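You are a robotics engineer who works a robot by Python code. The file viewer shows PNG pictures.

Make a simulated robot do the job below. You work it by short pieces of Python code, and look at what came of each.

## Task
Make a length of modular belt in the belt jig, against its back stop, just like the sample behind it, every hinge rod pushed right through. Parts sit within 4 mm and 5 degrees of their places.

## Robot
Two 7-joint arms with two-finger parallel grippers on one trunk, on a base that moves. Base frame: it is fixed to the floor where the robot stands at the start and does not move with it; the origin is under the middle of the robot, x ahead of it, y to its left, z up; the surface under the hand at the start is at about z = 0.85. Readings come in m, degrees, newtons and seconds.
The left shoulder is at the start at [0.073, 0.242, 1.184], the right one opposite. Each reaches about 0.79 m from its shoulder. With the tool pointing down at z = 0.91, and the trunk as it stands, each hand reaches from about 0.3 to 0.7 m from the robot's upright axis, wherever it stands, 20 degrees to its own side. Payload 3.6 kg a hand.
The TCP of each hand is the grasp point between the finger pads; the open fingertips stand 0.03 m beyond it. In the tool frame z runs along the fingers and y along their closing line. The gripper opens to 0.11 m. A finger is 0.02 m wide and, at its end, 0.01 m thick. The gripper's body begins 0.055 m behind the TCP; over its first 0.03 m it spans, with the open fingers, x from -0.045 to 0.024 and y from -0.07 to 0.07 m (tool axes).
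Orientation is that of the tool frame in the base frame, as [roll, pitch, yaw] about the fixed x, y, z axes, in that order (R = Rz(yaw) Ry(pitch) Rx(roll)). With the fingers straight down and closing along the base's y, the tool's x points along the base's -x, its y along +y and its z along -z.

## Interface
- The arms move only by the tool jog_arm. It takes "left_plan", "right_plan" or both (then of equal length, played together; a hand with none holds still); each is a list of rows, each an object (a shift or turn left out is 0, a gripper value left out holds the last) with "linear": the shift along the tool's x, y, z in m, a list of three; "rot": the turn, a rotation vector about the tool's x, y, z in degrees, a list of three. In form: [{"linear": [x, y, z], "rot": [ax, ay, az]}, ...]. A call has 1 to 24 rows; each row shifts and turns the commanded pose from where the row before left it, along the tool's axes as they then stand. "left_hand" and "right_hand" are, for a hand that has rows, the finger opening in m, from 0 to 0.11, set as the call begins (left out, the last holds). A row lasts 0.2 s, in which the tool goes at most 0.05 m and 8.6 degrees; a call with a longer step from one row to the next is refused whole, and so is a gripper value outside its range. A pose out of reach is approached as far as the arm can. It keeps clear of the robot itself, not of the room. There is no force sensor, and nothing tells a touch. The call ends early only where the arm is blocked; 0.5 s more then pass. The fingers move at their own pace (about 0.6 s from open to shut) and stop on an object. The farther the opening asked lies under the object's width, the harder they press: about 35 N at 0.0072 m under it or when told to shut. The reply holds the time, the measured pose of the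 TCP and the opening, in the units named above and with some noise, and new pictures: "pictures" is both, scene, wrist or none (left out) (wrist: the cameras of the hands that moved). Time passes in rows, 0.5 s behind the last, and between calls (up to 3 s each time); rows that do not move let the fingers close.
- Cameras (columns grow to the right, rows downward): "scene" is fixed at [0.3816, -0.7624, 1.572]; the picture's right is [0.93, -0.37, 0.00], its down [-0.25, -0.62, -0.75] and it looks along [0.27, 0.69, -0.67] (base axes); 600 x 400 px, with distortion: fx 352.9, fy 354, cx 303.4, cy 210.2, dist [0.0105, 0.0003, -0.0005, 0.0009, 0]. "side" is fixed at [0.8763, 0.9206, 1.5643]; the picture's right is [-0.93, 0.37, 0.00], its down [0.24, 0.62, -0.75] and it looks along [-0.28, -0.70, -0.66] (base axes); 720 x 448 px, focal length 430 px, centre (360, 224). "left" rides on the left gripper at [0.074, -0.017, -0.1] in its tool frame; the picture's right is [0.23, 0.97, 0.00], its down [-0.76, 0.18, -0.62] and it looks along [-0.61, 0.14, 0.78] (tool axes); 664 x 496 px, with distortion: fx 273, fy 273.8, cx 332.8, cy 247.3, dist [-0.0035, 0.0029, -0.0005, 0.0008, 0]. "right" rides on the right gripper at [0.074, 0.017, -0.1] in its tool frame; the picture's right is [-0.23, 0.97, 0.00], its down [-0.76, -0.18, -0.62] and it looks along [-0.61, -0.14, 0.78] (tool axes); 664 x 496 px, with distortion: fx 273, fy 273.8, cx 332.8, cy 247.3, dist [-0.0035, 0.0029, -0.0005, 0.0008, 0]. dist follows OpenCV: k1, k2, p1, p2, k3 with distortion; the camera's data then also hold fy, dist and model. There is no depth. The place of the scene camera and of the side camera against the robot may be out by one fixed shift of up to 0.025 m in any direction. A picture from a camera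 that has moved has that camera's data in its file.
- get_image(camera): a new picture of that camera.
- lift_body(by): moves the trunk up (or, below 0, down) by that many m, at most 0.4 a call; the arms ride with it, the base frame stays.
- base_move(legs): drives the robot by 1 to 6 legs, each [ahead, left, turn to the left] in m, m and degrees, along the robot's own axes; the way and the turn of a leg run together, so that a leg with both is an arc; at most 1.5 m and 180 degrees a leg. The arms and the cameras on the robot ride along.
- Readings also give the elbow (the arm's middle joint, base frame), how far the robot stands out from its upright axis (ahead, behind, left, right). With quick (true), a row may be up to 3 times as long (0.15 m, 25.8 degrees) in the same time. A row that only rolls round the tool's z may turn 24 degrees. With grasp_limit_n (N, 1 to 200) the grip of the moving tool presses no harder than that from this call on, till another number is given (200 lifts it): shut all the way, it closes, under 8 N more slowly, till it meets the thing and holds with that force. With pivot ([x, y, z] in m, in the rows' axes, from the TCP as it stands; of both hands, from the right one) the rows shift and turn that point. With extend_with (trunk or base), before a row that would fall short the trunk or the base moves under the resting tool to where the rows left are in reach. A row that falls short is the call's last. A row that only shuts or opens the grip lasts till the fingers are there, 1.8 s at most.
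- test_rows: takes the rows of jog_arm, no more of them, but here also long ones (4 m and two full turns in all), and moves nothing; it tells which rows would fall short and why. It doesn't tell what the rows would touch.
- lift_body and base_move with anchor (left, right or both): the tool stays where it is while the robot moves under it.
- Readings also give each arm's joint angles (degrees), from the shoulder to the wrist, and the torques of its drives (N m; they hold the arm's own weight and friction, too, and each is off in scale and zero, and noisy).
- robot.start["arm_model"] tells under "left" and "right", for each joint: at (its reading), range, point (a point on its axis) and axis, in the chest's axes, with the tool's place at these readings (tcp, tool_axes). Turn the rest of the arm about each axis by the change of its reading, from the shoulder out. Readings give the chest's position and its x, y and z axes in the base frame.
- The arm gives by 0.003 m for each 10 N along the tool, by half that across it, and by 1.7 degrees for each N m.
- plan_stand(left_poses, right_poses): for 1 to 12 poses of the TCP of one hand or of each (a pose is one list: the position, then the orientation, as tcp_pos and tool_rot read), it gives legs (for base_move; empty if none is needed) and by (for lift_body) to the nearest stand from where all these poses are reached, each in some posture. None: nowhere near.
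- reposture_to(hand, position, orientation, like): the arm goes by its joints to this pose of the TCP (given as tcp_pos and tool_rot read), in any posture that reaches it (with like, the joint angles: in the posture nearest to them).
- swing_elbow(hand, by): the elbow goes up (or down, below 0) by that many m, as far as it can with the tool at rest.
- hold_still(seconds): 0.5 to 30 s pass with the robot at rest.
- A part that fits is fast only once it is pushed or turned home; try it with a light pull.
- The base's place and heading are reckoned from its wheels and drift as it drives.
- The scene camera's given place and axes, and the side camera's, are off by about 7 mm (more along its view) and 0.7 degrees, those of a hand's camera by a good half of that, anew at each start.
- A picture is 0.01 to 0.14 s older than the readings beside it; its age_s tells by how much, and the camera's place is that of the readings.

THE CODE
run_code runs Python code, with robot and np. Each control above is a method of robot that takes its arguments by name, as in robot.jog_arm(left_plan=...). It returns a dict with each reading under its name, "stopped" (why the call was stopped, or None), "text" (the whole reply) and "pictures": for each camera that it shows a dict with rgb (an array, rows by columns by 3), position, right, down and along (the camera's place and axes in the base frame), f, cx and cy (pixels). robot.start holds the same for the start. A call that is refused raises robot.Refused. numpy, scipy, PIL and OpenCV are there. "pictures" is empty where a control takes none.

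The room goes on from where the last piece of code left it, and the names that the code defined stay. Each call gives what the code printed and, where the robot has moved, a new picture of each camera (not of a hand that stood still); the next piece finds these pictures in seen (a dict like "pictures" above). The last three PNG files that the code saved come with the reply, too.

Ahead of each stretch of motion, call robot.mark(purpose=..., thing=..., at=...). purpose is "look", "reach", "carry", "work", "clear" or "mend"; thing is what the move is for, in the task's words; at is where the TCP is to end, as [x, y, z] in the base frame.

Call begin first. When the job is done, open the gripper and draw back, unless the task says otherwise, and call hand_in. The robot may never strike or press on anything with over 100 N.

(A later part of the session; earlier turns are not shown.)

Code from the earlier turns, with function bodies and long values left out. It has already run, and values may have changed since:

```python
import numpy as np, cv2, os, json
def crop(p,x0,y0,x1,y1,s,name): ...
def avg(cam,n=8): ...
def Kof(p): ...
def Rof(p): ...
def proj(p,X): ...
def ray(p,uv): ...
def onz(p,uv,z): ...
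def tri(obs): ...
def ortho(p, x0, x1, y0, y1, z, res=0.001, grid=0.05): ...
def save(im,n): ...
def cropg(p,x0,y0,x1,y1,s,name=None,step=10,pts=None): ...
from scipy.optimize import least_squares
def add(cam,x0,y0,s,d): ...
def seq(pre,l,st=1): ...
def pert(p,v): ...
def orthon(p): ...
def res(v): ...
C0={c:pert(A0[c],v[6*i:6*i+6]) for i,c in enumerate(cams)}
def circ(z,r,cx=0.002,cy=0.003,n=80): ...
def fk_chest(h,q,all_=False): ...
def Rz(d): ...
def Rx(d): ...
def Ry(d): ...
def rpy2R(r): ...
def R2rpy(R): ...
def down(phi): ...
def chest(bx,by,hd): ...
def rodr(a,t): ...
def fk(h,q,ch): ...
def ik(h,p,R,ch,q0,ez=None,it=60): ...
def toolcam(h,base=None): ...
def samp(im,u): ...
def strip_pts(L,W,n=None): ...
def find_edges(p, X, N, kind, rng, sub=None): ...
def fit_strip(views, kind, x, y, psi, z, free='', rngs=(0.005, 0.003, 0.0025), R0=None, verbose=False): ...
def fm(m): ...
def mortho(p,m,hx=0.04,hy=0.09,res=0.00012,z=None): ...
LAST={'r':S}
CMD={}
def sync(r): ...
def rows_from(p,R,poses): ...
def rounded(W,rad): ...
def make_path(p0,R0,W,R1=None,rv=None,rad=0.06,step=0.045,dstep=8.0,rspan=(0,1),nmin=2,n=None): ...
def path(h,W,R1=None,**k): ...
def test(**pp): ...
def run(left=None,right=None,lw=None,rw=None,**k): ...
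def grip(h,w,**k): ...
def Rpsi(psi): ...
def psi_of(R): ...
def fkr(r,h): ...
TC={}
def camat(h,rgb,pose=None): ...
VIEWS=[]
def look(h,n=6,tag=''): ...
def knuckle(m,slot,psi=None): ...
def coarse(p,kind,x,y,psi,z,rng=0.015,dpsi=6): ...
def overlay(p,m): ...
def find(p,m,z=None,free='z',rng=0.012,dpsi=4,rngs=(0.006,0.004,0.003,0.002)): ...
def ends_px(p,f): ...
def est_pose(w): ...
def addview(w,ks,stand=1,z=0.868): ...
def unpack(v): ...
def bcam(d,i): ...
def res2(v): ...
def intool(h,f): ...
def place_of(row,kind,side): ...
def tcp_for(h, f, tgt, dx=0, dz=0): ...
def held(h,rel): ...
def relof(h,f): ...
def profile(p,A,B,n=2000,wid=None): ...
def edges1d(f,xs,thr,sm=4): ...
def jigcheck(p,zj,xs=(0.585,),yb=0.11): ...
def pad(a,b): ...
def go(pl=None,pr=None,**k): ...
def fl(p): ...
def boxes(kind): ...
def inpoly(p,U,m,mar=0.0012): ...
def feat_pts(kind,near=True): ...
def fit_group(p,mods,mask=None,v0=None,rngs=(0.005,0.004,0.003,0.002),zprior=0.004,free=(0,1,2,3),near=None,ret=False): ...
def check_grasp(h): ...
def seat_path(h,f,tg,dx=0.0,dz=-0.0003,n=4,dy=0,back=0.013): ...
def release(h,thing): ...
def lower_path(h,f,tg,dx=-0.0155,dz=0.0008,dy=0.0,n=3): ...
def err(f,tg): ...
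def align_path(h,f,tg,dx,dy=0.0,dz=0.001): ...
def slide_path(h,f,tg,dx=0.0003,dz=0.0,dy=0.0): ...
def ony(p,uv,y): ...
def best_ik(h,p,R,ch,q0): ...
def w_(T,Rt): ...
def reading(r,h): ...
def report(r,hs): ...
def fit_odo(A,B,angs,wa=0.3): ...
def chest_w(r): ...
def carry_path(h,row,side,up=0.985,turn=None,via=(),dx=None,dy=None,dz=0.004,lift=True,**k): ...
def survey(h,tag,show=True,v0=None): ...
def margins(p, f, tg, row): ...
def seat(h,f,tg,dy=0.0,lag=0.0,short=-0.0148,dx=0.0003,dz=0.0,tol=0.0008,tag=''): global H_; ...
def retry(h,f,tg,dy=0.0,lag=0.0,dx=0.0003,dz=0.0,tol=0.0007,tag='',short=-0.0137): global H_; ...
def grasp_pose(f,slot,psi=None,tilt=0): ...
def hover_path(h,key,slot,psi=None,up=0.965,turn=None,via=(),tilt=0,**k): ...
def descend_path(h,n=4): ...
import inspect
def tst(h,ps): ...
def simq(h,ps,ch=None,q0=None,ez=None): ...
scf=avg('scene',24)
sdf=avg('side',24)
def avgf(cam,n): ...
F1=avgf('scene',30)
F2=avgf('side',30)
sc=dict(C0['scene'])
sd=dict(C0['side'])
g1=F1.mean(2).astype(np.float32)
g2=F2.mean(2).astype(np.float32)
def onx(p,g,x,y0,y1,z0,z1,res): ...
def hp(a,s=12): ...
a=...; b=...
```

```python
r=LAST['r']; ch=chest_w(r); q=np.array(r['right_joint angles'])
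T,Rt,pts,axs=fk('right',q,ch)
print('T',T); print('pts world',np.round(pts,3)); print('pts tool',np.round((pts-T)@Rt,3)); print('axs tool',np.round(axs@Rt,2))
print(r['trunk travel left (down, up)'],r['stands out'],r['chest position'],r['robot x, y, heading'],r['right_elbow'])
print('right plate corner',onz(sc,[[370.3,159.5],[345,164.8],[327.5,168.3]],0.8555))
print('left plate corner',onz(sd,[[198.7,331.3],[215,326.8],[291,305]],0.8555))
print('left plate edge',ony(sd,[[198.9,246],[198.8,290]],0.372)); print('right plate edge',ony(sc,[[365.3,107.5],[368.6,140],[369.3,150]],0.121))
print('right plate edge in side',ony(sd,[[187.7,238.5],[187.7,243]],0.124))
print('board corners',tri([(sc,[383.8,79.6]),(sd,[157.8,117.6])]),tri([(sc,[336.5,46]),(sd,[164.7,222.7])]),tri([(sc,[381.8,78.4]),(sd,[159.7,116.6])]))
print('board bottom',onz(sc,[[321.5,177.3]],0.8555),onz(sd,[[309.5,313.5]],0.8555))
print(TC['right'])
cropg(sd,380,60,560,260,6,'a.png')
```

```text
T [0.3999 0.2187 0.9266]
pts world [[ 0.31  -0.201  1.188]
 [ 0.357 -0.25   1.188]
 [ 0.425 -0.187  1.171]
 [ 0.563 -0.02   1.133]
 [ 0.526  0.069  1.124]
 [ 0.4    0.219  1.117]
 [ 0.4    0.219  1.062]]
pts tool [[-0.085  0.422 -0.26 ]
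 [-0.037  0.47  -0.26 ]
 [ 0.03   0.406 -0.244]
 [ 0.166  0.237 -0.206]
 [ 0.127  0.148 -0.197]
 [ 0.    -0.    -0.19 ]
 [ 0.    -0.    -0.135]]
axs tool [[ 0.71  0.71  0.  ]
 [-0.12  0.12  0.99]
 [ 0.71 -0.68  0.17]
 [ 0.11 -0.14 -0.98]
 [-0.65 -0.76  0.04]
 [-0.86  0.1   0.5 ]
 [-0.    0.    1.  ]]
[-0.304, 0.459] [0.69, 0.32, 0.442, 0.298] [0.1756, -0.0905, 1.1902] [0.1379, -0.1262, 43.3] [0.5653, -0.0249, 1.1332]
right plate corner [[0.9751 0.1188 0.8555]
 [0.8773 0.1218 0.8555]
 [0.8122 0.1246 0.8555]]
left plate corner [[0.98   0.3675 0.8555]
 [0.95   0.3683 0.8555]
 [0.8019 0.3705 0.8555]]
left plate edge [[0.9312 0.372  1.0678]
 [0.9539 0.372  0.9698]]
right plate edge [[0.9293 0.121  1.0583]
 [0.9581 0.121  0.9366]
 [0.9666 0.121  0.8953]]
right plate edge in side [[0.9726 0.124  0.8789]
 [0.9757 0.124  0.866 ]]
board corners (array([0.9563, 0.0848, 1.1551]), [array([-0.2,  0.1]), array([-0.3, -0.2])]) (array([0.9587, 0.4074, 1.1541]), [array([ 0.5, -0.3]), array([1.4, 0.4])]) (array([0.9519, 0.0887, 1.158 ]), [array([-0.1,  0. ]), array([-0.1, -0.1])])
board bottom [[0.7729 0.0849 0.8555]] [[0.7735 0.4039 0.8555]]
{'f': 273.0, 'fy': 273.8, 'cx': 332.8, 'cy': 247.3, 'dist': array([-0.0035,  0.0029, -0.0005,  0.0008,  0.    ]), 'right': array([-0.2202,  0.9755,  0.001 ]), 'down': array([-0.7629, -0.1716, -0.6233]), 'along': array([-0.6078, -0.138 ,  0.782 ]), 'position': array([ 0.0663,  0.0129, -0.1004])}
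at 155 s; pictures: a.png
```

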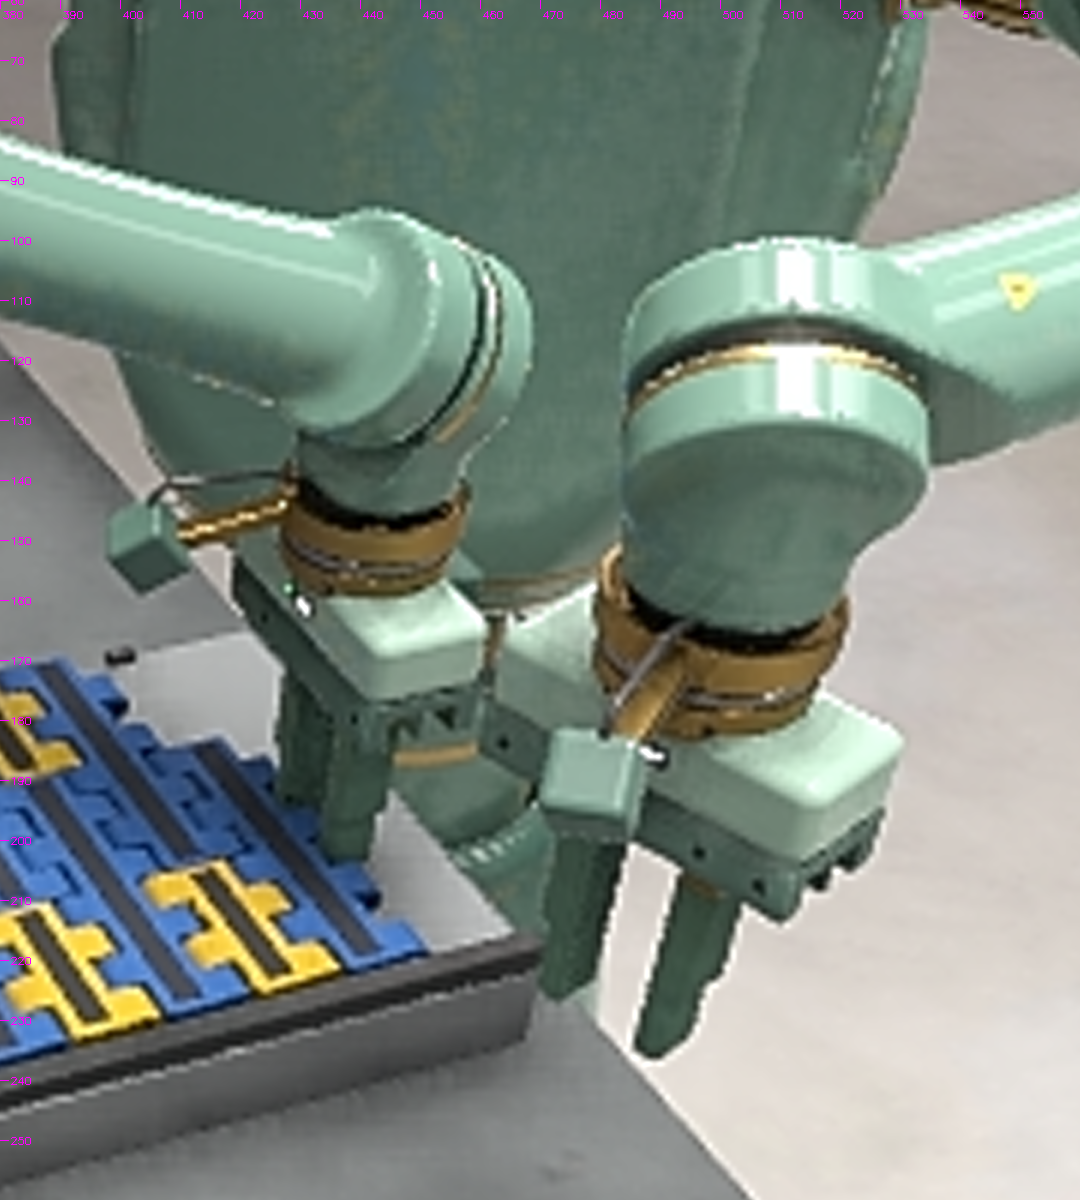

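```python
RODL=0.236  # head centre to tip
def boxpts(lo,hi,n=4):
    g=np.stack(np.meshgrid(*[np.linspace(a,b,n) for a,b in zip(lo,hi)],indexing='ij'),-1).reshape(-1,3); return g
GP=np.vstack([np.c_[boxpts([-0.045,-0.07,-0.108],[0.024,0.07,-0.055],5),np.zeros(125)],
              np.c_[boxpts([-0.01,-0.018,-0.055],[0.01,0.018,0.03],3),np.zeros(27)],
              [[0,0,-0.125,0.04],[0,0,-0.19,0.056],[0.08,0.017,-0.11,0.026],[0.05,0.01,-0.125,0.015]]])
def seg2(P,a,b):
    a=np.array(a);b=np.array(b); t=np.clip(((P-a)@(b-a))/((b-a)@(b-a)),0,1); return np.linalg.norm(P-a-t[:,None]*(b-a),axis=1)
def d_wall(P): return 1.0308+0.0105*P[:,1]-P[:,0]
def d_board(P):
    d2=np.maximum(seg2(P[:,[0,2]],[0.771,0.857],[0.954,1.1565])-0.003,0); dy=np.maximum(np.maximum(0.085-P[:,1],P[:,1]-0.407),0)
    e2=np.maximum(seg2(P[:,[0,2]],[0.775,0.885],[0.91,1.105])-0.009,0); ey=np.maximum(np.maximum(0.11-P[:,1],P[:,1]-0.37),0)
    return np.minimum(np.hypot(d2,dy),np.hypot(e2,ey))
def d_plate(P):
    s1=(P[:,0]-(0.9775-0.229*(P[:,2]-0.8555)))/1.026
    s2=((P[:,2]-0.857)*0.183-(P[:,0]-0.774)*0.2995)/0.351
    d2=np.maximum(np.maximum(s1,s2),0); dy=np.maximum(np.abs(P[:,1]-0.122)-0.003,0); return np.hypot(d2,dy)
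def rod_dir(el,lean):
    # from head to tip; el below the horizontal in the y-z plane; lean>0: head nearer the wall
    e,l=np.radians([el,lean]); return np.array([-np.sin(l),np.cos(e)*np.cos(l),-np.sin(e)*np.cos(l)])
def rake_pose(tip,el,lean,roll,beta,g=0.018):
    d=rod_dir(el,lean); up=np.array([0,0,1.])-d[2]*d; up/=np.linalg.norm(up); s=np.cross(d,up)
    n=np.cos(np.radians(roll))*up+np.sin(np.radians(roll))*s   # camera side; roll>0 toward +x
    b=np.radians(beta); z=np.cos(b)*d-np.sin(b)*n; x=np.sin(b)*d+np.cos(b)*n; R=np.c_[x,np.cross(z,x),z]
    return np.array(tip)-RODL*d-g*z,R,d
def clear(tip,el,lean,roll,beta,sh=(0.357,-0.25,1.188),g=0.018):
    T,R,d=rake_pose(tip,el,lean,roll,beta,g); P=GP[:,:3]@R.T+T; rr=GP[:,3]
    Q=np.array(tip)-np.linspace(0,RODL,120)[:,None]*d
    cam=T+R@TC['right']['position']; V=cam+np.linspace(0,1,300)[:,None]*(np.array(tip)-cam)
    return dict(wall=(d_wall(P)-rr).min(),board=(np.minimum(d_board(P),d_plate(P))-rr).min(),rod=(np.minimum(d_plate(Q),d_board(Q))).min()-0.0025,
                reach=np.linalg.norm(T-0.19*R[:,2]-sh),vis=np.minimum(d_plate(V),d_board(V)).min())
tip=[0.941,0.184,0.859]
for beta in (18,10,0,-18,-45,-70,-90,45):
    res=[]
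    for el in range(36,66,3):
        for lean in np.arange(6,24,1.5):
            for roll in range(-180,180,15):
                c=clear(tip,el,lean,roll,beta)
                res.append((min(c['wall'],c['board'],c['rod']*2.5),el,lean,roll,c))
    res.sort(key=lambda t:-t[0])
    for nm,sel in(('any',res),('reach',[t for t in res if t[4]['reach']<0.58]),('vis',[t for t in res if t[4]['vis']>0.002])):
        if sel: t=sel[0]; print(beta,nm,'%.3f'%t[0],t[1:4],{k:round(float(v),3) for k,v in t[4].items()})
```

```text
18 any 0.005 (63, np.float64(10.5), -75) {'wall': 0.006, 'board': 0.005, 'rod': 0.009, 'reach': 0.645, 'vis': 0.0}
18 reach -0.006 (36, np.float64(6.0), -105) {'wall': 0.013, 'board': 0.105, 'rod': -0.003, 'reach': 0.58, 'vis': 0.0}
18 vis -0.018 (63, np.float64(6.0), 0) {'wall': -0.018, 'board': 0.007, 'rod': 0.001, 'reach': 0.688, 'vis': 0.008}
10 any 0.008 (63, np.float64(7.5), -75) {'wall': 0.012, 'board': 0.008, 'rod': 0.004, 'reach': 0.653, 'vis': 0.0}
10 vis -0.019 (63, np.float64(6.0), 15) {'wall': -0.019, 'board': 0.007, 'rod': 0.001, 'reach': 0.691, 'vis': 0.031}
0 any -0.013 (63, np.float64(6.0), -90) {'wall': -0.013, 'board': 0.006, 'rod': 0.001, 'reach': 0.675, 'vis': 0.0}
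0 vis -0.015 (63, np.float64(6.0), 150) {'wall': -0.015, 'board': 0.012, 'rod': 0.001, 'reach': 0.675, 'vis': 0.002}
-18 any 0.000 (63, np.float64(7.5), 150) {'wall': 0.0, 'board': 0.004, 'rod': 0.004, 'reach': 0.662, 'vis': 0.003}
-18 reach -0.010 (36, np.float64(6.0), 105) {'wall': -0.01, 'board': 0.092, 'rod': -0.003, 'reach': 0.576, 'vis': 0.0}
-18 vis 0.000 (63, np.float64(7.5), 150) {'wall': 0.0, 'board': 0.004, 'rod': 0.004, 'reach': 0.662, 'vis': 0.003}
-45 any 0.016 (63, np.float64(9.0), 75) {'wall': 0.023, 'board': 0.023, 'rod': 0.006, 'reach': 0.552, 'vis': 0.0}
-45 reach 0.016 (63, np.float64(9.0), 75) {'wall': 0.023, 'board': 0.023, 'rod': 0.006, 'reach': 0.552, 'vis': 0.0}
-45 vis 0.000 (63, np.float64(12.0), 75) {'wall': 0.0, 'board': 0.016, 'rod': 0.011, 'reach': 0.576, 'vis': 0.002}
-70 any 0.022 (63, np.float64(10.5), 60) {'wall': 0.024, 'board': 0.028, 'rod': 0.009, 'reach': 0.549, 'vis': 0.0}
-70 reach 0.022 (63, np.float64(10.5), 60) {'wall': 0.024, 'board': 0.028, 'rod': 0.009, 'reach': 0.549, 'vis': 0.0}
-70 vis 0.000 (63, np.float64(15.0), 150) {'wall': 0.007, 'board': 0.0, 'rod': 0.015, 'reach': 0.63, 'vis': 0.003}
-90 any 0.016 (63, np.float64(9.0), 45) {'wall': 0.022, 'board': 0.022, 'rod': 0.006, 'reach': 0.58, 'vis': 0.0}
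-90 reach 0.014 (60, np.float64(12.0), 60) {'wall': 0.018, 'board': 0.014, 'rod': 0.007, 'reach': 0.56, 'vis': 0.0}
-90 vis -0.021 (54, np.float64(6.0), -165) {'wall': -0.02, 'board': -0.021, 'rod': -0.003, 'reach': 0.786, 'vis': 0.015}
45 any 0.016 (63, np.float64(9.0), -105) {'wall': 0.019, 'board': 0.019, 'rod': 0.006, 'reach': 0.552, 'vis': 0.0}
45 reach 0.016 (63, np.float64(9.0), -105) {'wall': 0.019, 'board': 0.019, 'rod': 0.006, 'reach': 0.552, 'vis': 0.0}
45 vis -0.012 (42, np.float64(6.0), 0) {'wall': -0.012, 'board': -0.009, 'rod': -0.003, 'reach': 0.66, 'vis': 0.01}
at 155 s; pictures: none, as the robot has not moved
```

```python
from scipy.optimize import minimize
def score(v,tip,beta):
    c=clear(tip,*v,beta); return min(c['wall'],c['board'],c['rod']*2.5+0.002,(0.575-c['reach'])*2+0.02),c
KT={'in':[0.941,0.183,0.859],'above':[0.941,0.183,0.877],'pushed':[0.989,0.183,0.859],'end':[1.0,0.222,0.859],'endup':[1.0,0.222,0.877],'out':[1.0,0.10,0.859]}
for beta in (-30,-40,-50,-60,-75):
    for k,tip in KT.items():
        best=None
        for v0 in ([63,9,75],[70,6,60],[55,0,90],[60,0,45]):
            s=minimize(lambda v:-score(v,tip,beta)[0],v0,method='Nelder-Mead',options=dict(xatol=0.2,fatol=1e-4,initial_simplex=np.array(v0)+np.array([[0,0,0],[5,0,0],[0,3,0],[0,0,15]])))
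            if best is None or s.fun<best.fun: best=s
        print(beta,k,'%.3f'%-best.fun,np.round(best.x),{a:round(float(b),3) for a,b in score(best.x,tip,beta)[1].items()})
```

```text
-30 in 0.013 [66.  5. 68.] {'wall': 0.014, 'board': 0.013, 'rod': 0.004, 'reach': 0.579, 'vis': 0.006}
-30 above 0.013 [63.  6. 96.] {'wall': 0.013, 'board': 0.013, 'rod': 0.004, 'reach': 0.578, 'vis': 0.004}
-30 pushed 0.045 [57. -7. 43.] {'wall': 0.045, 'board': 0.045, 'rod': 0.017, 'reach': 0.528, 'vis': 0.021}
-30 end 0.048 [ 43. -10.  47.] {'wall': 0.048, 'board': 0.048, 'rod': 0.018, 'reach': 0.52, 'vis': 0.022}
-30 endup 0.052 [31. -9. 85.] {'wall': 0.052, 'board': 0.052, 'rod': 0.02, 'reach': 0.506, 'vis': 0.021}
-30 out 0.070 [ 57. -14.  59.] {'wall': 0.07, 'board': 0.093, 'rod': 0.027, 'reach': 0.46, 'vis': 0.03}
-40 in 0.021 [67.  7. 63.] {'wall': 0.021, 'board': 0.021, 'rod': 0.007, 'reach': 0.568, 'vis': 0.002}
-40 above 0.021 [62.  9. 94.] {'wall': 0.021, 'board': 0.021, 'rod': 0.008, 'reach': 0.56, 'vis': 0.002}
-40 pushed 0.045 [56. -6. 50.] {'wall': 0.045, 'board': 0.046, 'rod': 0.017, 'reach': 0.505, 'vis': 0.015}
-40 end 0.047 [ 43. -10.  35.] {'wall': 0.047, 'board': 0.047, 'rod': 0.018, 'reach': 0.523, 'vis': 0.016}
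-40 endup 0.051 [ 41. -11.  33.] {'wall': 0.051, 'board': 0.051, 'rod': 0.019, 'reach': 0.519, 'vis': 0.018}
-40 out 0.070 [ 44. -18. 131.] {'wall': 0.079, 'board': 0.094, 'rod': 0.027, 'reach': 0.486, 'vis': 0.03}
-50 in 0.027 [66.  9. 69.] {'wall': 0.027, 'board': 0.027, 'rod': 0.01, 'reach': 0.555, 'vis': 0.0}
-50 above 0.028 [63. 10. 75.] {'wall': 0.028, 'board': 0.028, 'rod': 0.01, 'reach': 0.547, 'vis': 0.0}
-50 pushed 0.046 [57. -7. 36.] {'wall': 0.046, 'board': 0.046, 'rod': 0.017, 'reach': 0.507, 'vis': 0.011}
-50 end 0.047 [ 43. -10.  27.] {'wall': 0.047, 'board': 0.047, 'rod': 0.018, 'reach': 0.538, 'vis': 0.012}
-50 endup 0.051 [ 41. -10.  26.] {'wall': 0.051, 'board': 0.051, 'rod': 0.02, 'reach': 0.534, 'vis': 0.014}
-50 out 0.070 [ 58. -20.  25.] {'wall': 0.088, 'board': 0.083, 'rod': 0.027, 'reach': 0.43, 'vis': 0.03}
-60 in 0.029 [67.  9. 65.] {'wall': 0.029, 'board': 0.029, 'rod': 0.011, 'reach': 0.544, 'vis': 0.0}
-60 above 0.029 [64.  9. 64.] {'wall': 0.029, 'board': 0.029, 'rod': 0.011, 'reach': 0.54, 'vis': 0.0}
-60 pushed 0.046 [57. -6. 27.] {'wall': 0.046, 'board': 0.046, 'rod': 0.018, 'reach': 0.523, 'vis': 0.009}
-60 end 0.017 [ 42. -14.  43.] {'wall': 0.069, 'board': 0.017, 'rod': 0.006, 'reach': 0.499, 'vis': 0.0}
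-60 endup 0.026 [ 41. -15.  45.] {'wall': 0.069, 'board': 0.026, 'rod': 0.01, 'reach': 0.491, 'vis': 0.0}
-60 out 0.070 [ 39. -15.  17.] {'wall': 0.07, 'board': 0.152, 'rod': 0.027, 'reach': 0.538, 'vis': 0.03}
-75 in 0.026 [68.  7. 47.] {'wall': 0.026, 'board': 0.026, 'rod': 0.01, 'reach': 0.558, 'vis': 0.0}
-75 above 0.030 [65.  9. 56.] {'wall': 0.03, 'board': 0.03, 'rod': 0.011, 'reach': 0.543, 'vis': 0.0}
-75 pushed 0.044 [54. -6. 24.] {'wall': 0.044, 'board': 0.046, 'rod': 0.017, 'reach': 0.553, 'vis': 0.006}
-75 end 0.000 [67. -3. 88.] {'wall': 0.028, 'board': 0.0, 'rod': 0.055, 'reach': 0.575, 'vis': 0.0}
-75 endup 0.000 [67. -3. 88.] {'wall': 0.028, 'board': 0.0, 'rod': 0.057, 'reach': 0.573, 'vis': 0.0}
-75 out 0.070 [ 63. -15.  11.] {'wall': 0.071, 'board': 0.072, 'rod': 0.027, 'reach': 0.491, 'vis': 0.03}
at 155 s; pictures: none, as the robot has not moved
```

```python
from scipy import ndimage as ndi
def redblobs(F,box,thr=25):
    x0,y0,x1,y1=box; A=F[y0:y1,x0:x1].astype(float); red=A[...,0]-np.maximum(A[...,1],A[...,2]); 
    ratio=red/np.maximum(A[...,0],20); m=(red>thr*0.5)&(ratio>0.2); lab,n=ndi.label(m); out=[]
    for i in range(1,n+1):
        mm=ndi.binary_dilation(lab==i,iterations=1); 
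        if (lab==i).sum()<5: continue
        w=np.clip(ratio/0.6,0,1)*mm; c=ndi.center_of_mass(w); out.append((c[1]+x0,c[0]+y0,w.sum()))
    return out
h1=sorted(redblobs(F1,(325,240,415,280))); h2=sorted(redblobs(F2,(215,115,290,140)),reverse=True)
print(np.round(h1,2),np.round(h2,2))
HEADS=[]
for a,b in zip(h1,h2):
    X,res=tri([(sc,a[:2]),(sd,b[:2])]); HEADS.append(X); print(np.round(X,4),res)
t1=[(303.1,208.3),(314.9,205.0),(327.5,202.0),(339.0,198.9),(350.9,196.2),(361.9,193.3)]
t2=[(303.0,161.6),(290.0,164.6),(276.2,167.6),(262.2,170.8),(248.2,173.6),(234.0,176.0)]
for a,b in zip(t1,t2):
    X,res=tri([(sc,a),(sd,b)]); print(np.round(X,4),res)
print([ (i,v['tag']) for i,v in enumerate(VIEWS)][-60:])
```

```text
[[336.78 268.84  49.57]
 [350.59 264.71  48.53]
 [364.91 260.32  48.33]
 [378.6  256.17  46.93]
 [391.93 252.21  46.29]
 [404.57 248.37  43.94]] [[282.7  122.34  16.18]
 [271.31 124.31  16.18]
 [258.73 126.31  17.21]
 [246.44 128.39  16.79]
 [233.94 130.61  17.69]
 [221.66 132.66  18.5 ]]
[ 0.6453 -0.3047  0.8898] [array([ 0.2, -0. ]), array([0.2, 0. ])]
[ 0.6817 -0.3052  0.8897] [array([ 0.1, -0. ]), array([0.1, 0. ])]
[ 0.7207 -0.3057  0.89  ] [array([ 0.2, -0.1]), array([0.2, 0. ])]
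[ 0.7585 -0.3061  0.8901] [array([ 0.2, -0. ]), array([0.1, 0. ])]
[ 0.7964 -0.3065  0.8898] [array([ 0.2, -0.1]), array([0.1, 0. ])]
[ 0.833  -0.3069  0.8899] [array([ 0.1, -0.1]), array([0.1, 0. ])]
[ 0.6475 -0.071   0.888 ] [array([-0.,  0.]), array([-0., -0.])]
[ 0.6847 -0.0697  0.8878] [array([-0.,  0.]), array([-0., -0.])]
[ 0.7237 -0.07    0.8873] [array([-0.2,  0. ]), array([-0.3, -0. ])]
[ 0.7618 -0.069   0.8868] [array([-0.1,  0. ]), array([-0.1, -0. ])]
[ 0.7997 -0.0702  0.8865] [array([-0.3,  0.1]), array([-0.3, -0.1])]
[ 0.8364 -0.0709  0.8874] [array([-0.2,  0.1]), array([-0.2, -0. ])]
[(57, 'inB2'), (58, 'inB2b'), (59, 'inB2c'), (60, 'rel'), (61, 'hovY3'), (62, 'atY3'), (63, 'atY3'), (64, 'preY3'), (65, 'lowY3'), (66, 'lowY3b'), (67, 'inY3b'), (68, 'rel'), (69, 'preBd'), (70, 'hovB5'), (71, 'atB5'), (72, 'lowBd'), (73, 'atB5'), (74, 'lowBd2'), (75, 'atB5'), (76, 'inBd'), (77, 'inBd2'), (78, 'rel'), (79, 'preB5'), (80, 'hovYa'), (81, 'atYa'), (82, 'lowB5'), (83, 'lowB5b'), (84, 'atYa'), (85, 'inB5'), (86, 'inB5b'), (87, 'rel'), (88, 'hovY2'), (89, 'atY2'), (90, 'atY2'), (91, 'preY2'), (92, 're5R'), (93, 'low5R'), (94, 'in5R'), (95, 'in5Rb'), (96, 'rel'), (97, 'pre6L'), (98, 'hovB4'), (99, 'low6L'), (100, 'atB4'), (101, 'in6L'), (102, 'atB4'), (103, 'rel'), (104, 'pre6R'), (105, 'low6R'), (106, 'low6Rb'), (107, 'in6R'), (108, 'in6Rb'), (109, 'rel'), (110, 'hovB3'), (111, 'atB3'), (112, 'atB3'), (113, 'pre7L'), (114, 'low7L'), (115, 'in7L'), (116, 'rel')]
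at 155 s; pictures: none, as the robot has not moved
```

```python
def frame_from(d,n,beta):
    d=np.array(d,float); d/=np.linalg.norm(d); n=np.array(n,float)-d*(np.array(n)@d); n/=np.linalg.norm(n); b=np.radians(beta)
    z=np.cos(b)*d-np.sin(b)*n; x=np.sin(b)*d+np.cos(b)*n; return np.c_[x,np.cross(z,x),z]
DR=Rz(-0.78)@np.array([0,1.,0])
BETA=-45; GG=0.012
H6=np.array([0.833,-0.3069,0.8875])
R6=frame_from(DR,[0,0,-1],BETA); T6=H6-GG*R6[:,2]
p0=CMD['right'][0]
hov=T6-0.04*R6[:,2]
pr=path('right',[[p0[0]-0.008,p0[1],0.99],[0.64,-0.02,0.99],[hov[0],hov[1]-0.03,0.985],hov],R6,rad=0.04,step=0.047,rspan=(0.12,0.92))
print(len(pr)); Q=simq('right',pr); print(np.round(Q[::3])); tst('right',pr)
def interp_keys(keys,n,beta=BETA,g=GG):
    # keys: rows of (tipx,tipy,tipz,el,lean,roll); smooth, evenly spaced
    K=np.array(keys,float); sc_=np.array([1,1,1,0.005,0.005,0.004]); 
    Qs=rounded([k for k in K*sc_],0.04) if False else None
    s=np.r_[0,np.cumsum(np.linalg.norm(np.diff(K*sc_,axis=0),axis=1))]; u=np.linspace(0,s[-1],600)
    D=np.stack([np.interp(u,s,K[:,j]) for j in range(6)],1)
    return D
def check_keys(D,beta=BETA,g=GG):
    cs=[clear(d[:3],*d[3:],beta,g=g) for d in D]
    return {k:round(float((max if k=='reach' else min)(c[k] for c in cs)),3) for k in cs[0]}
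keys=[[0.836,-0.071,0.8875,0,0,180],[0.836,-0.071,0.92,0,0,180],[0.90,-0.03,0.93,30,-5,120],[0.985,0.06,0.915,58,-6,68],[0.985,0.15,0.90,60,-4,66],[0.965,0.183,0.885,63,3,66],[0.941,0.183,0.877,64,8.5,68],[0.941,0.183,0.859,66,8.5,68]]
D=interp_keys(keys,0); print(check_keys(D[::5]))
ps=[rake_pose(d[:3],*d[3:],BETA,GG)[:2] for d in D[::30]]
print(np.round(simq('right',ps,q0=Q[-1,:7])))
```

```text
19
[[  91.    1.  -90.   88. -132.  109.   97.    0.]
 [  92.   24.  -84.  109. -130.  110.  101.    0.]
 [  82.   54.  -73.  120. -124.  101.  104.    0.]
 [  69.   81.  -63.  119. -105.   82.   99.    0.]
 [  62.  102.  -68.  107.  -74.   67.   83.    0.]
 [  63.  106.  -79.   82.  -52.   75.   62.    0.]
 [  63.   96.  -90.   64.  -40.   77.   51.    0.]]
test: every row is in reach
{'wall': 0.02, 'board': 0.021, 'rod': 0.009, 'reach': 0.564, 'vis': 0.001}
[[  62.   92.  -92.   63.  -37.   72.   51.    0.]
 [  65.   96.  -88.   69.  -44.   72.   58.    0.]
 [  66.  101.  -84.   79.  -49.   61.   65.    0.]
 [  66.  104.  -81.   87.  -56.   51.   73.    0.]
 [  64.  107.  -76.   93.  -65.   44.   81.    0.]
 [  61.  108.  -71.   99.  -76.   38.   90.    0.]
 [  57.  109.  -66.  103.  -89.   34.  100.    0.]
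 [  53.  109.  -61.  107. -104.   33.  109.    0.]
 [  51.  109.  -57.  109. -118.   34.  115.    0.]
 [  49.  105.  -52.  109. -128.   39.  114.    0.]
 [  48.  101.  -47.  109. -136.   43.  109.    0.]
 [  47.   95.  -42.  107. -141.   48.  101.    0.]
 [  47.   89.  -37.  104. -145.   52.   89.    0.]
 [  50.   82.  -35.  101. -148.   56.   76.    0.]
 [  55.   76.  -36.   96. -149.   58.   63.    0.]
 [  61.   69.  -38.   91. -150.   59.   52.    0.]
 [  66.   62.  -40.   87. -153.   61.   48.    0.]
 [  70.   55.  -43.   81. -155.   62.   44.    0.]
 [  74.   50.  -44.   71. -143.   57.   29.    0.]
 [  77.   47.  -45.   60. -125.   55.    5.    0.]]
at 155 s; pictures: scene, side
```

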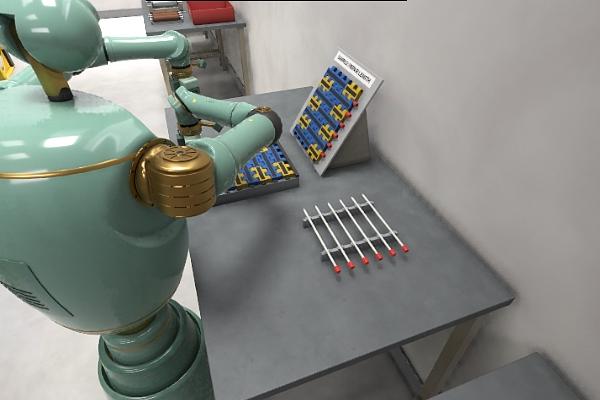

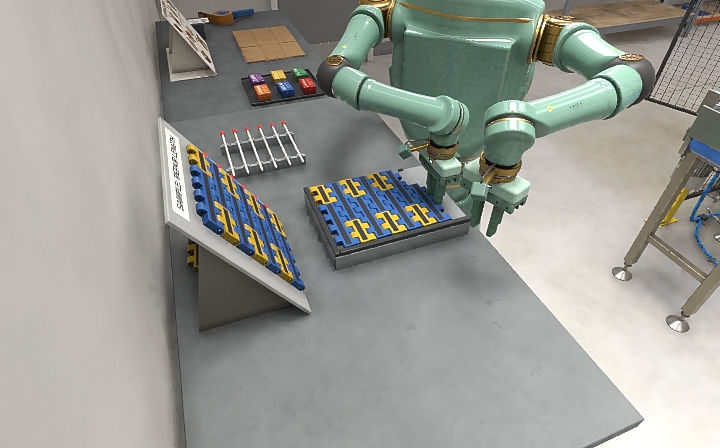

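```python
more=[[0.989,0.183,0.859,60,-3,60],[0.989,0.19,0.878,55,-4,55],[1.0,0.224,0.878,47,-7,48],[1.0,0.224,0.859,48,-7,48],[1.0,0.10,0.859,50,-10,55],[0.94,0.0,0.859,50,-10,55]]
D2=interp_keys([keys[-1]]+more,0); print(check_keys(D2[::5]))
chain=[pr[i] for i in (2,6,10,14,18)]+[rake_pose(d[:3],*d[3:],BETA,GG)[:2] for d in D[np.linspace(0,599,12).astype(int)]]+[rake_pose(d[:3],*d[3:],BETA,GG)[:2] for d in np.array(more)]
print(len(chain)); t=test(right=chain); print({k:v for k,v in t.items() if k not in('text','pictures')})
```

```text
{'wall': 0.019, 'board': 0.017, 'rod': 0.009, 'reach': 0.565, 'vis': 0.001}
23
test: every row is in reach
{'stopped': None, 'every row is in reach': ''}
at 155 s; pictures: scene, side
```

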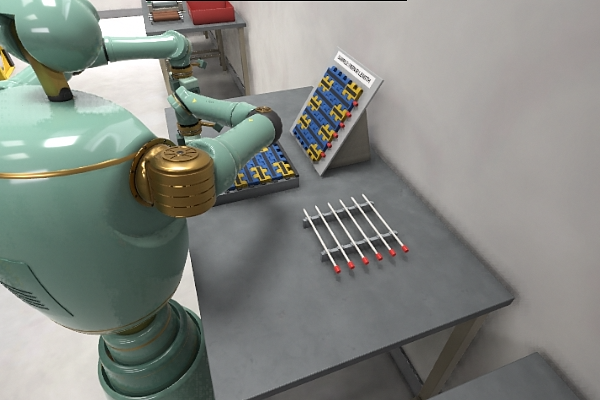

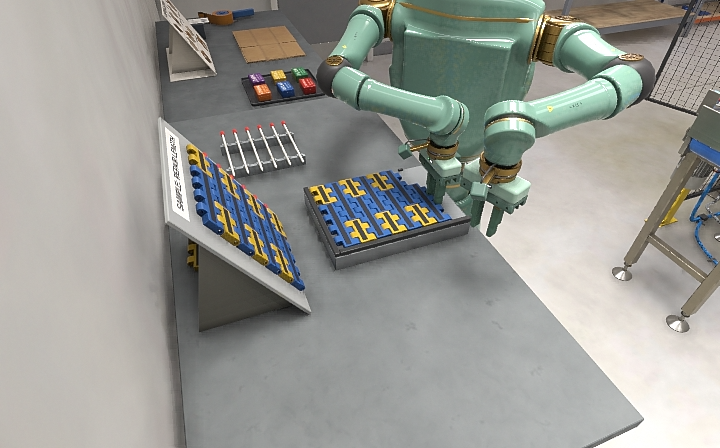

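```python
robot.mark(purpose='reach',thing='hinge rod (to rake the last module out from under the easel)',at=fl(T6))
# lift first with the fingers as they are; they narrow only at the rod
r=go(None,pr)
p=look('right',tag='hovrod6'); cropg(p,230,60,470,300,5,'a.png',pts=proj(p,np.array([H6-0.008*DR,H6+0.008*DR,H6+0.236*DR])))
```

```text
t159.1 right [ 0.8316 -0.3431  0.9245] d [-0.9  0.6  0.2] dr [ 0.04 -0.23  0.14] w 0.027 q [61.9, 97.0, -89.1, 64.9, -39.6, 76.3, 50.9]
at 159 s; pictures: scene, right, side, a.png
```

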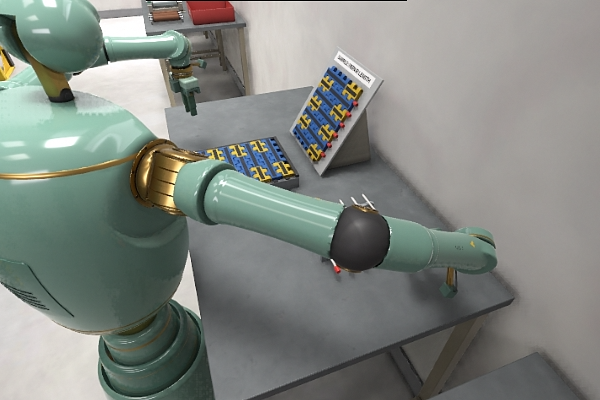

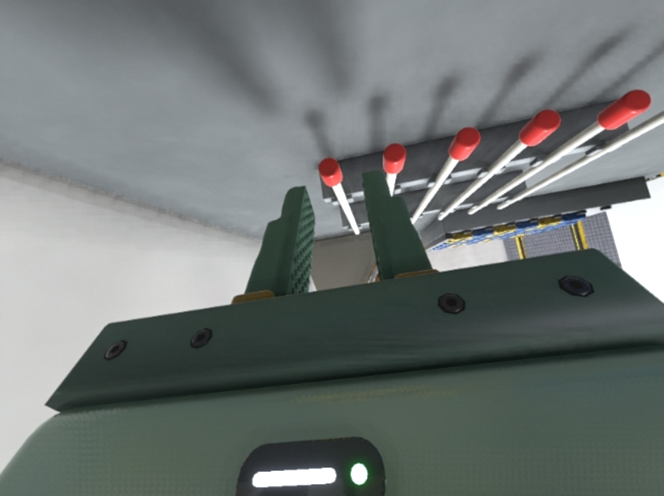

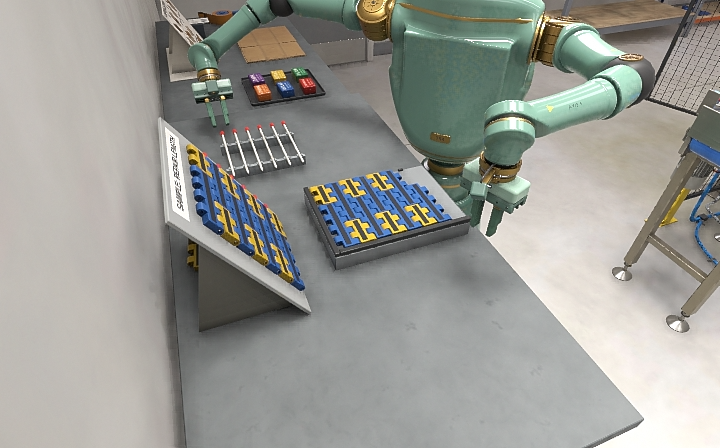

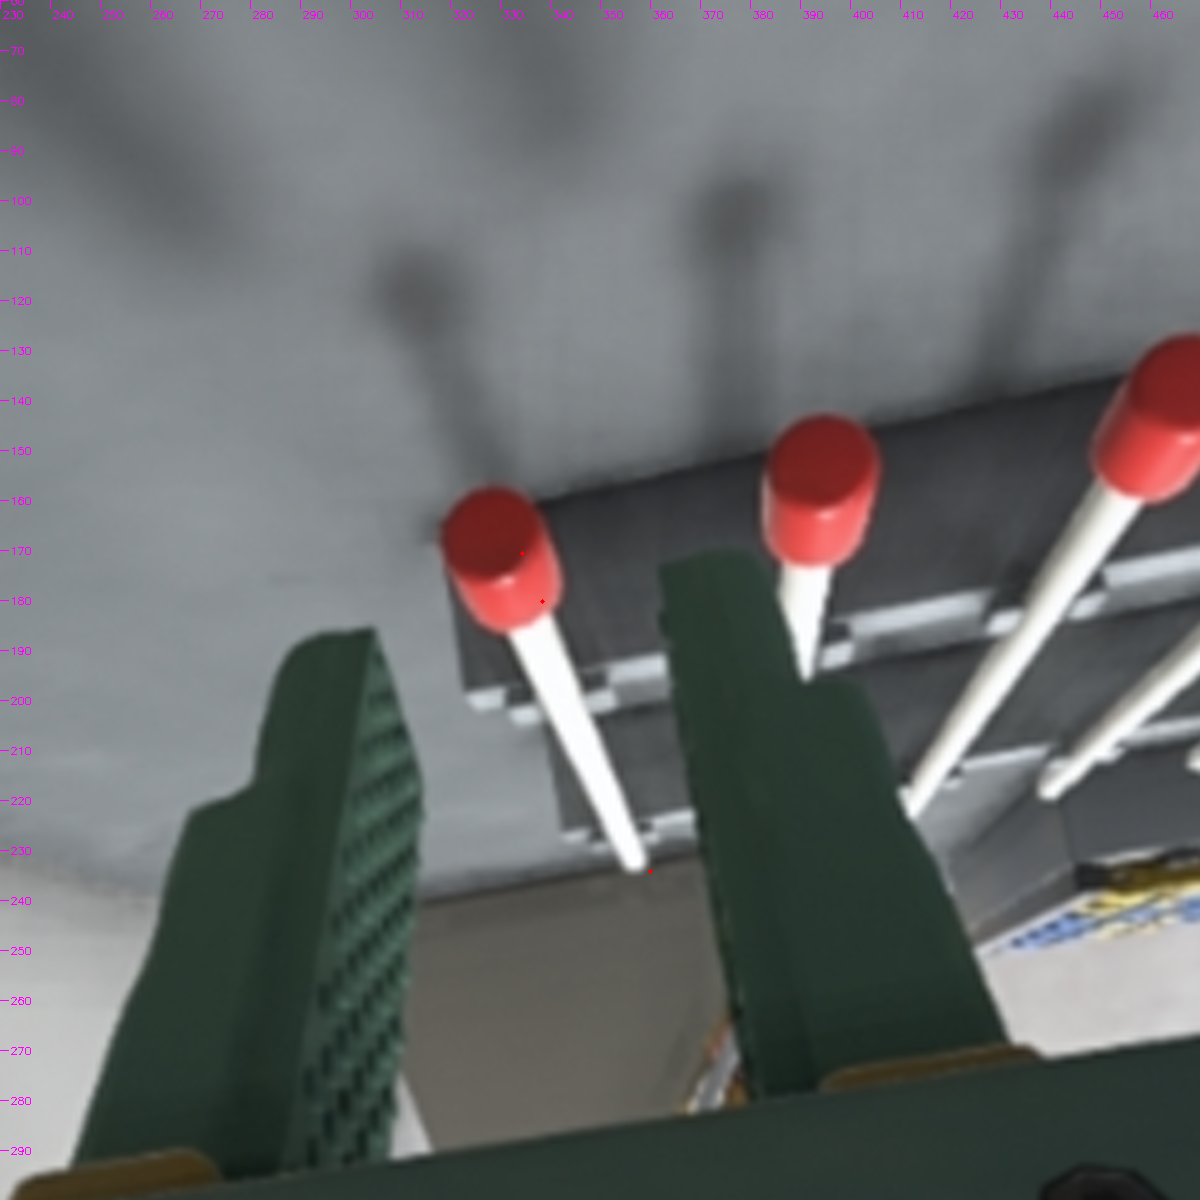

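```python
def redness(rgb):
    A=rgb.astype(np.float32); return (A[...,0]-0.5*(A[...,1]+A[...,2]))
def red_contour(p,uv,rad=40,up=4):
    u0,v0=int(uv[0]),int(uv[1]); x0,y0=max(u0-rad,0),max(v0-rad,0); A=p['rgb'][y0:v0+rad,x0:u0+rad]
    R=cv2.resize(redness(A),None,fx=up,fy=up,interpolation=cv2.INTER_CUBIC)
    loc=ndi.maximum_filter(R,size=4*up+1); m=(R>0.5*loc)&(R>25)
    m=ndi.binary_fill_holes(ndi.binary_closing(m,iterations=2)); lab,n=ndi.label(m)
    cs=ndi.center_of_mass(m,lab,range(1,n+1)); sz=ndi.sum(m,lab,range(1,n+1))
    i=np.argmin([np.hypot(c[1]/up+x0-uv[0],c[0]/up+y0-uv[1])+(1e3 if s<10*up*up else 0) for c,s in zip(cs,sz)])
    c=max(cv2.findContours((lab==i+1).astype(np.uint8),cv2.RETR_EXTERNAL,cv2.CHAIN_APPROX_NONE)[0],key=len)[:,0].astype(float)
    return (c+0.5)/up-0.5+[x0,y0]
TH_=np.linspace(0,2*np.pi,48,endpoint=False); NN=np.c_[np.cos(TH_),np.sin(TH_)]
def cyl_pts(c,d,r,L):
    a=np.cross(d,[0.3,0.1,1.]); a/=np.linalg.norm(a); b=np.cross(d,a); ring=r*(NN[:,:1]*a+NN[:,1:]*b)
    return np.vstack([c-d*L/2+ring,c+d*L/2+ring])
def supp(U): return (U@NN.T).max(0)
Hs=[np.array([h[0],h[1],0.8875]) for h in HEADS]
S=[supp(red_contour(p,proj(p,Hs[i]))) +0.12 for i in range(1,6)]
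def rs(v):
    return np.concatenate([supp(proj(p,cyl_pts(Hs[i+1]+v[:3]+[v[5+i],0,0],DR,v[3],v[4])))-S[i] for i in range(5)]+[v[5:]*1000])
s=least_squares(rs,[0,0,0,0.0055,0.016,0,0,0,0,0],x_scale=1e-3); print(np.round(s.x*1000,2),np.sqrt(np.mean(s.fun**2)))
def shaft_line(p,A,B,n=25,hw=9):
    # centre points and widths of the white shaft between 3D points A and B
    out=[]; g=p['rgb'].astype(np.float32).min(2)
    a,b=proj(p,np.array([A,B])); t=(b-a)/np.linalg.norm(b-a); nn=np.array([-t[1],t[0]]); o=np.linspace(-hw,hw,hw*20+1)
    for s_ in np.linspace(0,1,n):
        c=a+(b-a)*s_; U=c+o[:,None]*nn; pr_=ndi.map_coordinates(g,[U[:,1],U[:,0]],order=1)
        k=np.argmax(ndi.uniform_filter1d(pr_,25)-0.5*np.abs(o)); pk=pr_[k]; gr=np.gradient(ndi.gaussian_filter1d(pr_,4))
        lo=max(k-75,0); hi=min(k+75,len(o)-1)
        if k<=lo or hi<=k: continue
        e0=lo+np.argmax(gr[lo:k]); e1=k+np.argmin(gr[k:hi]); out.append(np.r_[c+nn*(o[e0]+o[e1])/2,o[e1]-o[e0],pk,min(gr[e0],-gr[e1])*10])
    return np.array(out)
h6=Hs[5]+s.x[:3]+[s.x[9],0,0]; print(h6)
L_=shaft_line(p,h6+0.03*DR,h6+0.22*DR,15); X=onz(p,L_[:,:2],h6[2]); print(np.round(np.c_[X[:,:2],L_[:,2]*np.linalg.norm(X-p['position'],axis=1)/273,L_[:,3:]],4))
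print('tip',onz(p,[[357.2,233.8]],h6[2]))
```

```text
[ 2.94 -2.4  -1.39  5.8  14.95  0.19  0.04 -0.07 -0.13 -0.03] 0.3680387971155205
[ 0.8359 -0.3093  0.8861]
[[  0.8364  -0.2792   0.0063 251.      76.8205]
 [  0.8365  -0.2721   0.0065 251.0359  78.7407]
 [  0.8366  -0.2645   0.0065 251.0035  82.7432]
 [  0.8367  -0.2563   0.0065 251.1317  56.7463]
 [  0.8369  -0.2473   0.0061 251.8958  43.2064]
 [  0.8372  -0.2375   0.006  251.1528  52.7728]
 [  0.8371  -0.2271   0.0066 251.0342  76.8736]
 [  0.8373  -0.2155   0.0066 251.4158  72.778 ]
 [  0.8375  -0.2028   0.0064 251.3026  77.244 ]
 [  0.8377  -0.1888   0.0063 251.0632  70.1595]
 [  0.8378  -0.1733   0.0067 251.5632  75.5729]
 [  0.8381  -0.1559   0.0068 252.      76.6058]
 [  0.8387  -0.136    0.0067 251.9781  73.6852]
 [  0.8389  -0.114    0.0061 251.5107  51.9391]
 [  0.8393  -0.0887   0.0064 251.7488  68.9702]]
tip [[ 0.8401 -0.0698  0.8861]]
at 159 s; pictures: none, as the robot has not moved
```

```python
HR,HL=0.0058,0.015
T6=h6-GG*R6[:,2]+[0,0,0.0005]
pr=path('right',[T6-0.02*R6[:,2],T6],R6,rad=0.01,step=0.018,n=4)
r=run(right=pr,rw=0.022)
p=look('right',tag='atrod6'); cropg(p,230,100,470,300,5,'a.png',pts=proj(p,np.array([h6-0.0075*DR,h6+0.0075*DR,h6+0.236*DR])))
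def fit_head(p,c0,d,dirs=None,free=(0,1,2),prior=None):
    S=supp(red_contour(p,proj(p,c0)))+0.12; m=np.ones(48,bool) if dirs is None else dirs
    def rs(v):
        o=np.zeros(3); o[list(free)]=v
        return np.r_[(supp(proj(p,cyl_pts(c0+o,d,HR,HL)))-S)[m],v/(prior or 0.01)*0.3]
    s=least_squares(rs,np.zeros(len(free)),x_scale=1e-3); o=np.zeros(3); o[list(free)]=s.x
    return c0+o,np.sqrt(np.mean(s.fun**2))
c,e=fit_head(p,h6,DR); print(c,e,'in tool',np.round(CMD['right'][1].T@(c-CMD['right'][0])*1000,1))
```

```text
t160.3 right [ 0.836  -0.3165  0.896 ] d [0.2 1.2 0.9] dr [ 0.03 -0.18  0.18] w 0.0221 q [60.7, 92.6, -90.0, 64.2, -36.7, 71.4, 51.9]
[ 0.8342 -0.3093  0.8844] 0.23832248540575207 in tool [ 1.7  1.7 13.5]
at 160 s; pictures: scene, right, side, a.png
```

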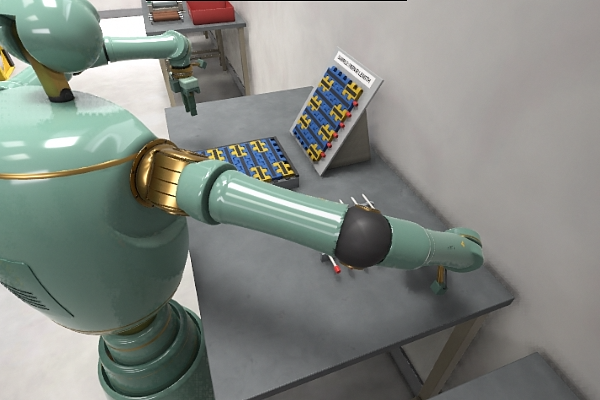

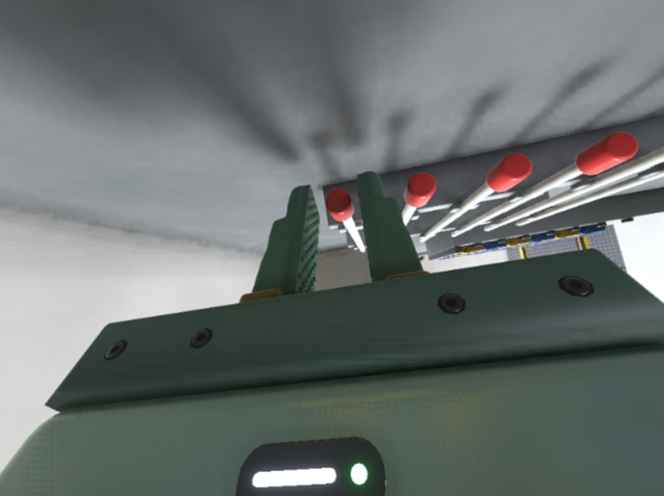

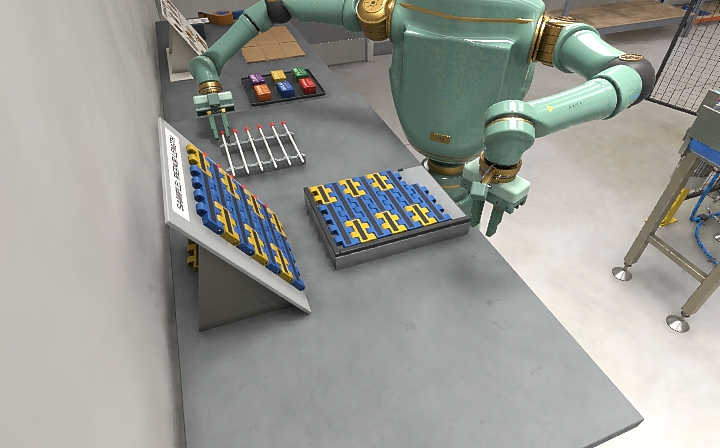

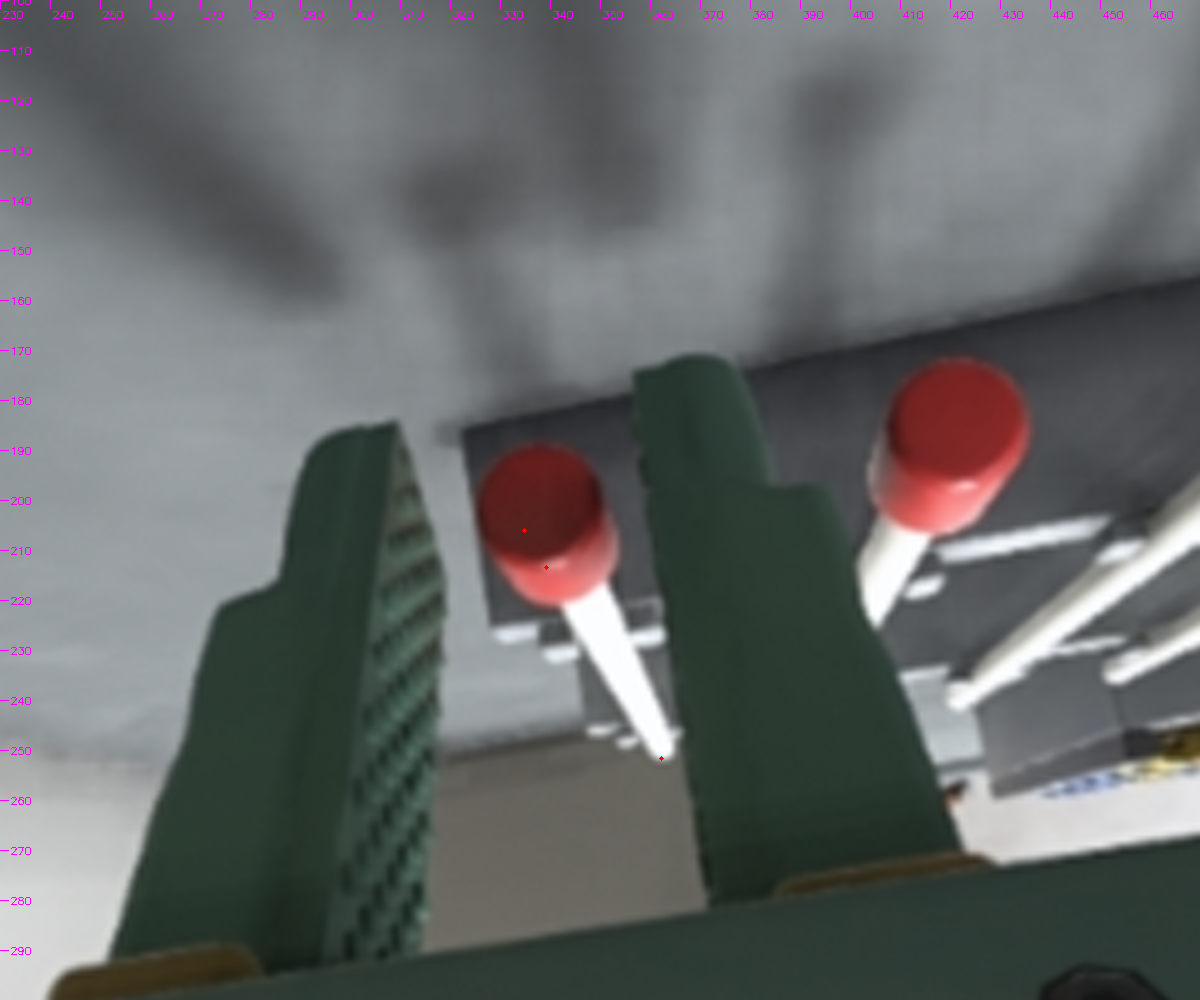

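```python
r=grip('right',0.002)
p=look('right',tag='grrod6'); cropg(p,230,100,470,300,5,'a.png',pts=proj(p,np.array([h6-0.0075*DR,h6+0.0075*DR,h6+0.236*DR])))
```

```text
t160.8 right [ 0.8357 -0.3172  0.8956] d [-0.   0.5  0.5] dr [ 0.02 -0.17  0.19] w 0.0103 q [60.7, 92.6, -90.1, 64.0, -36.6, 71.5, 51.7]
at 161 s; pictures: scene, right, side, a.png
```

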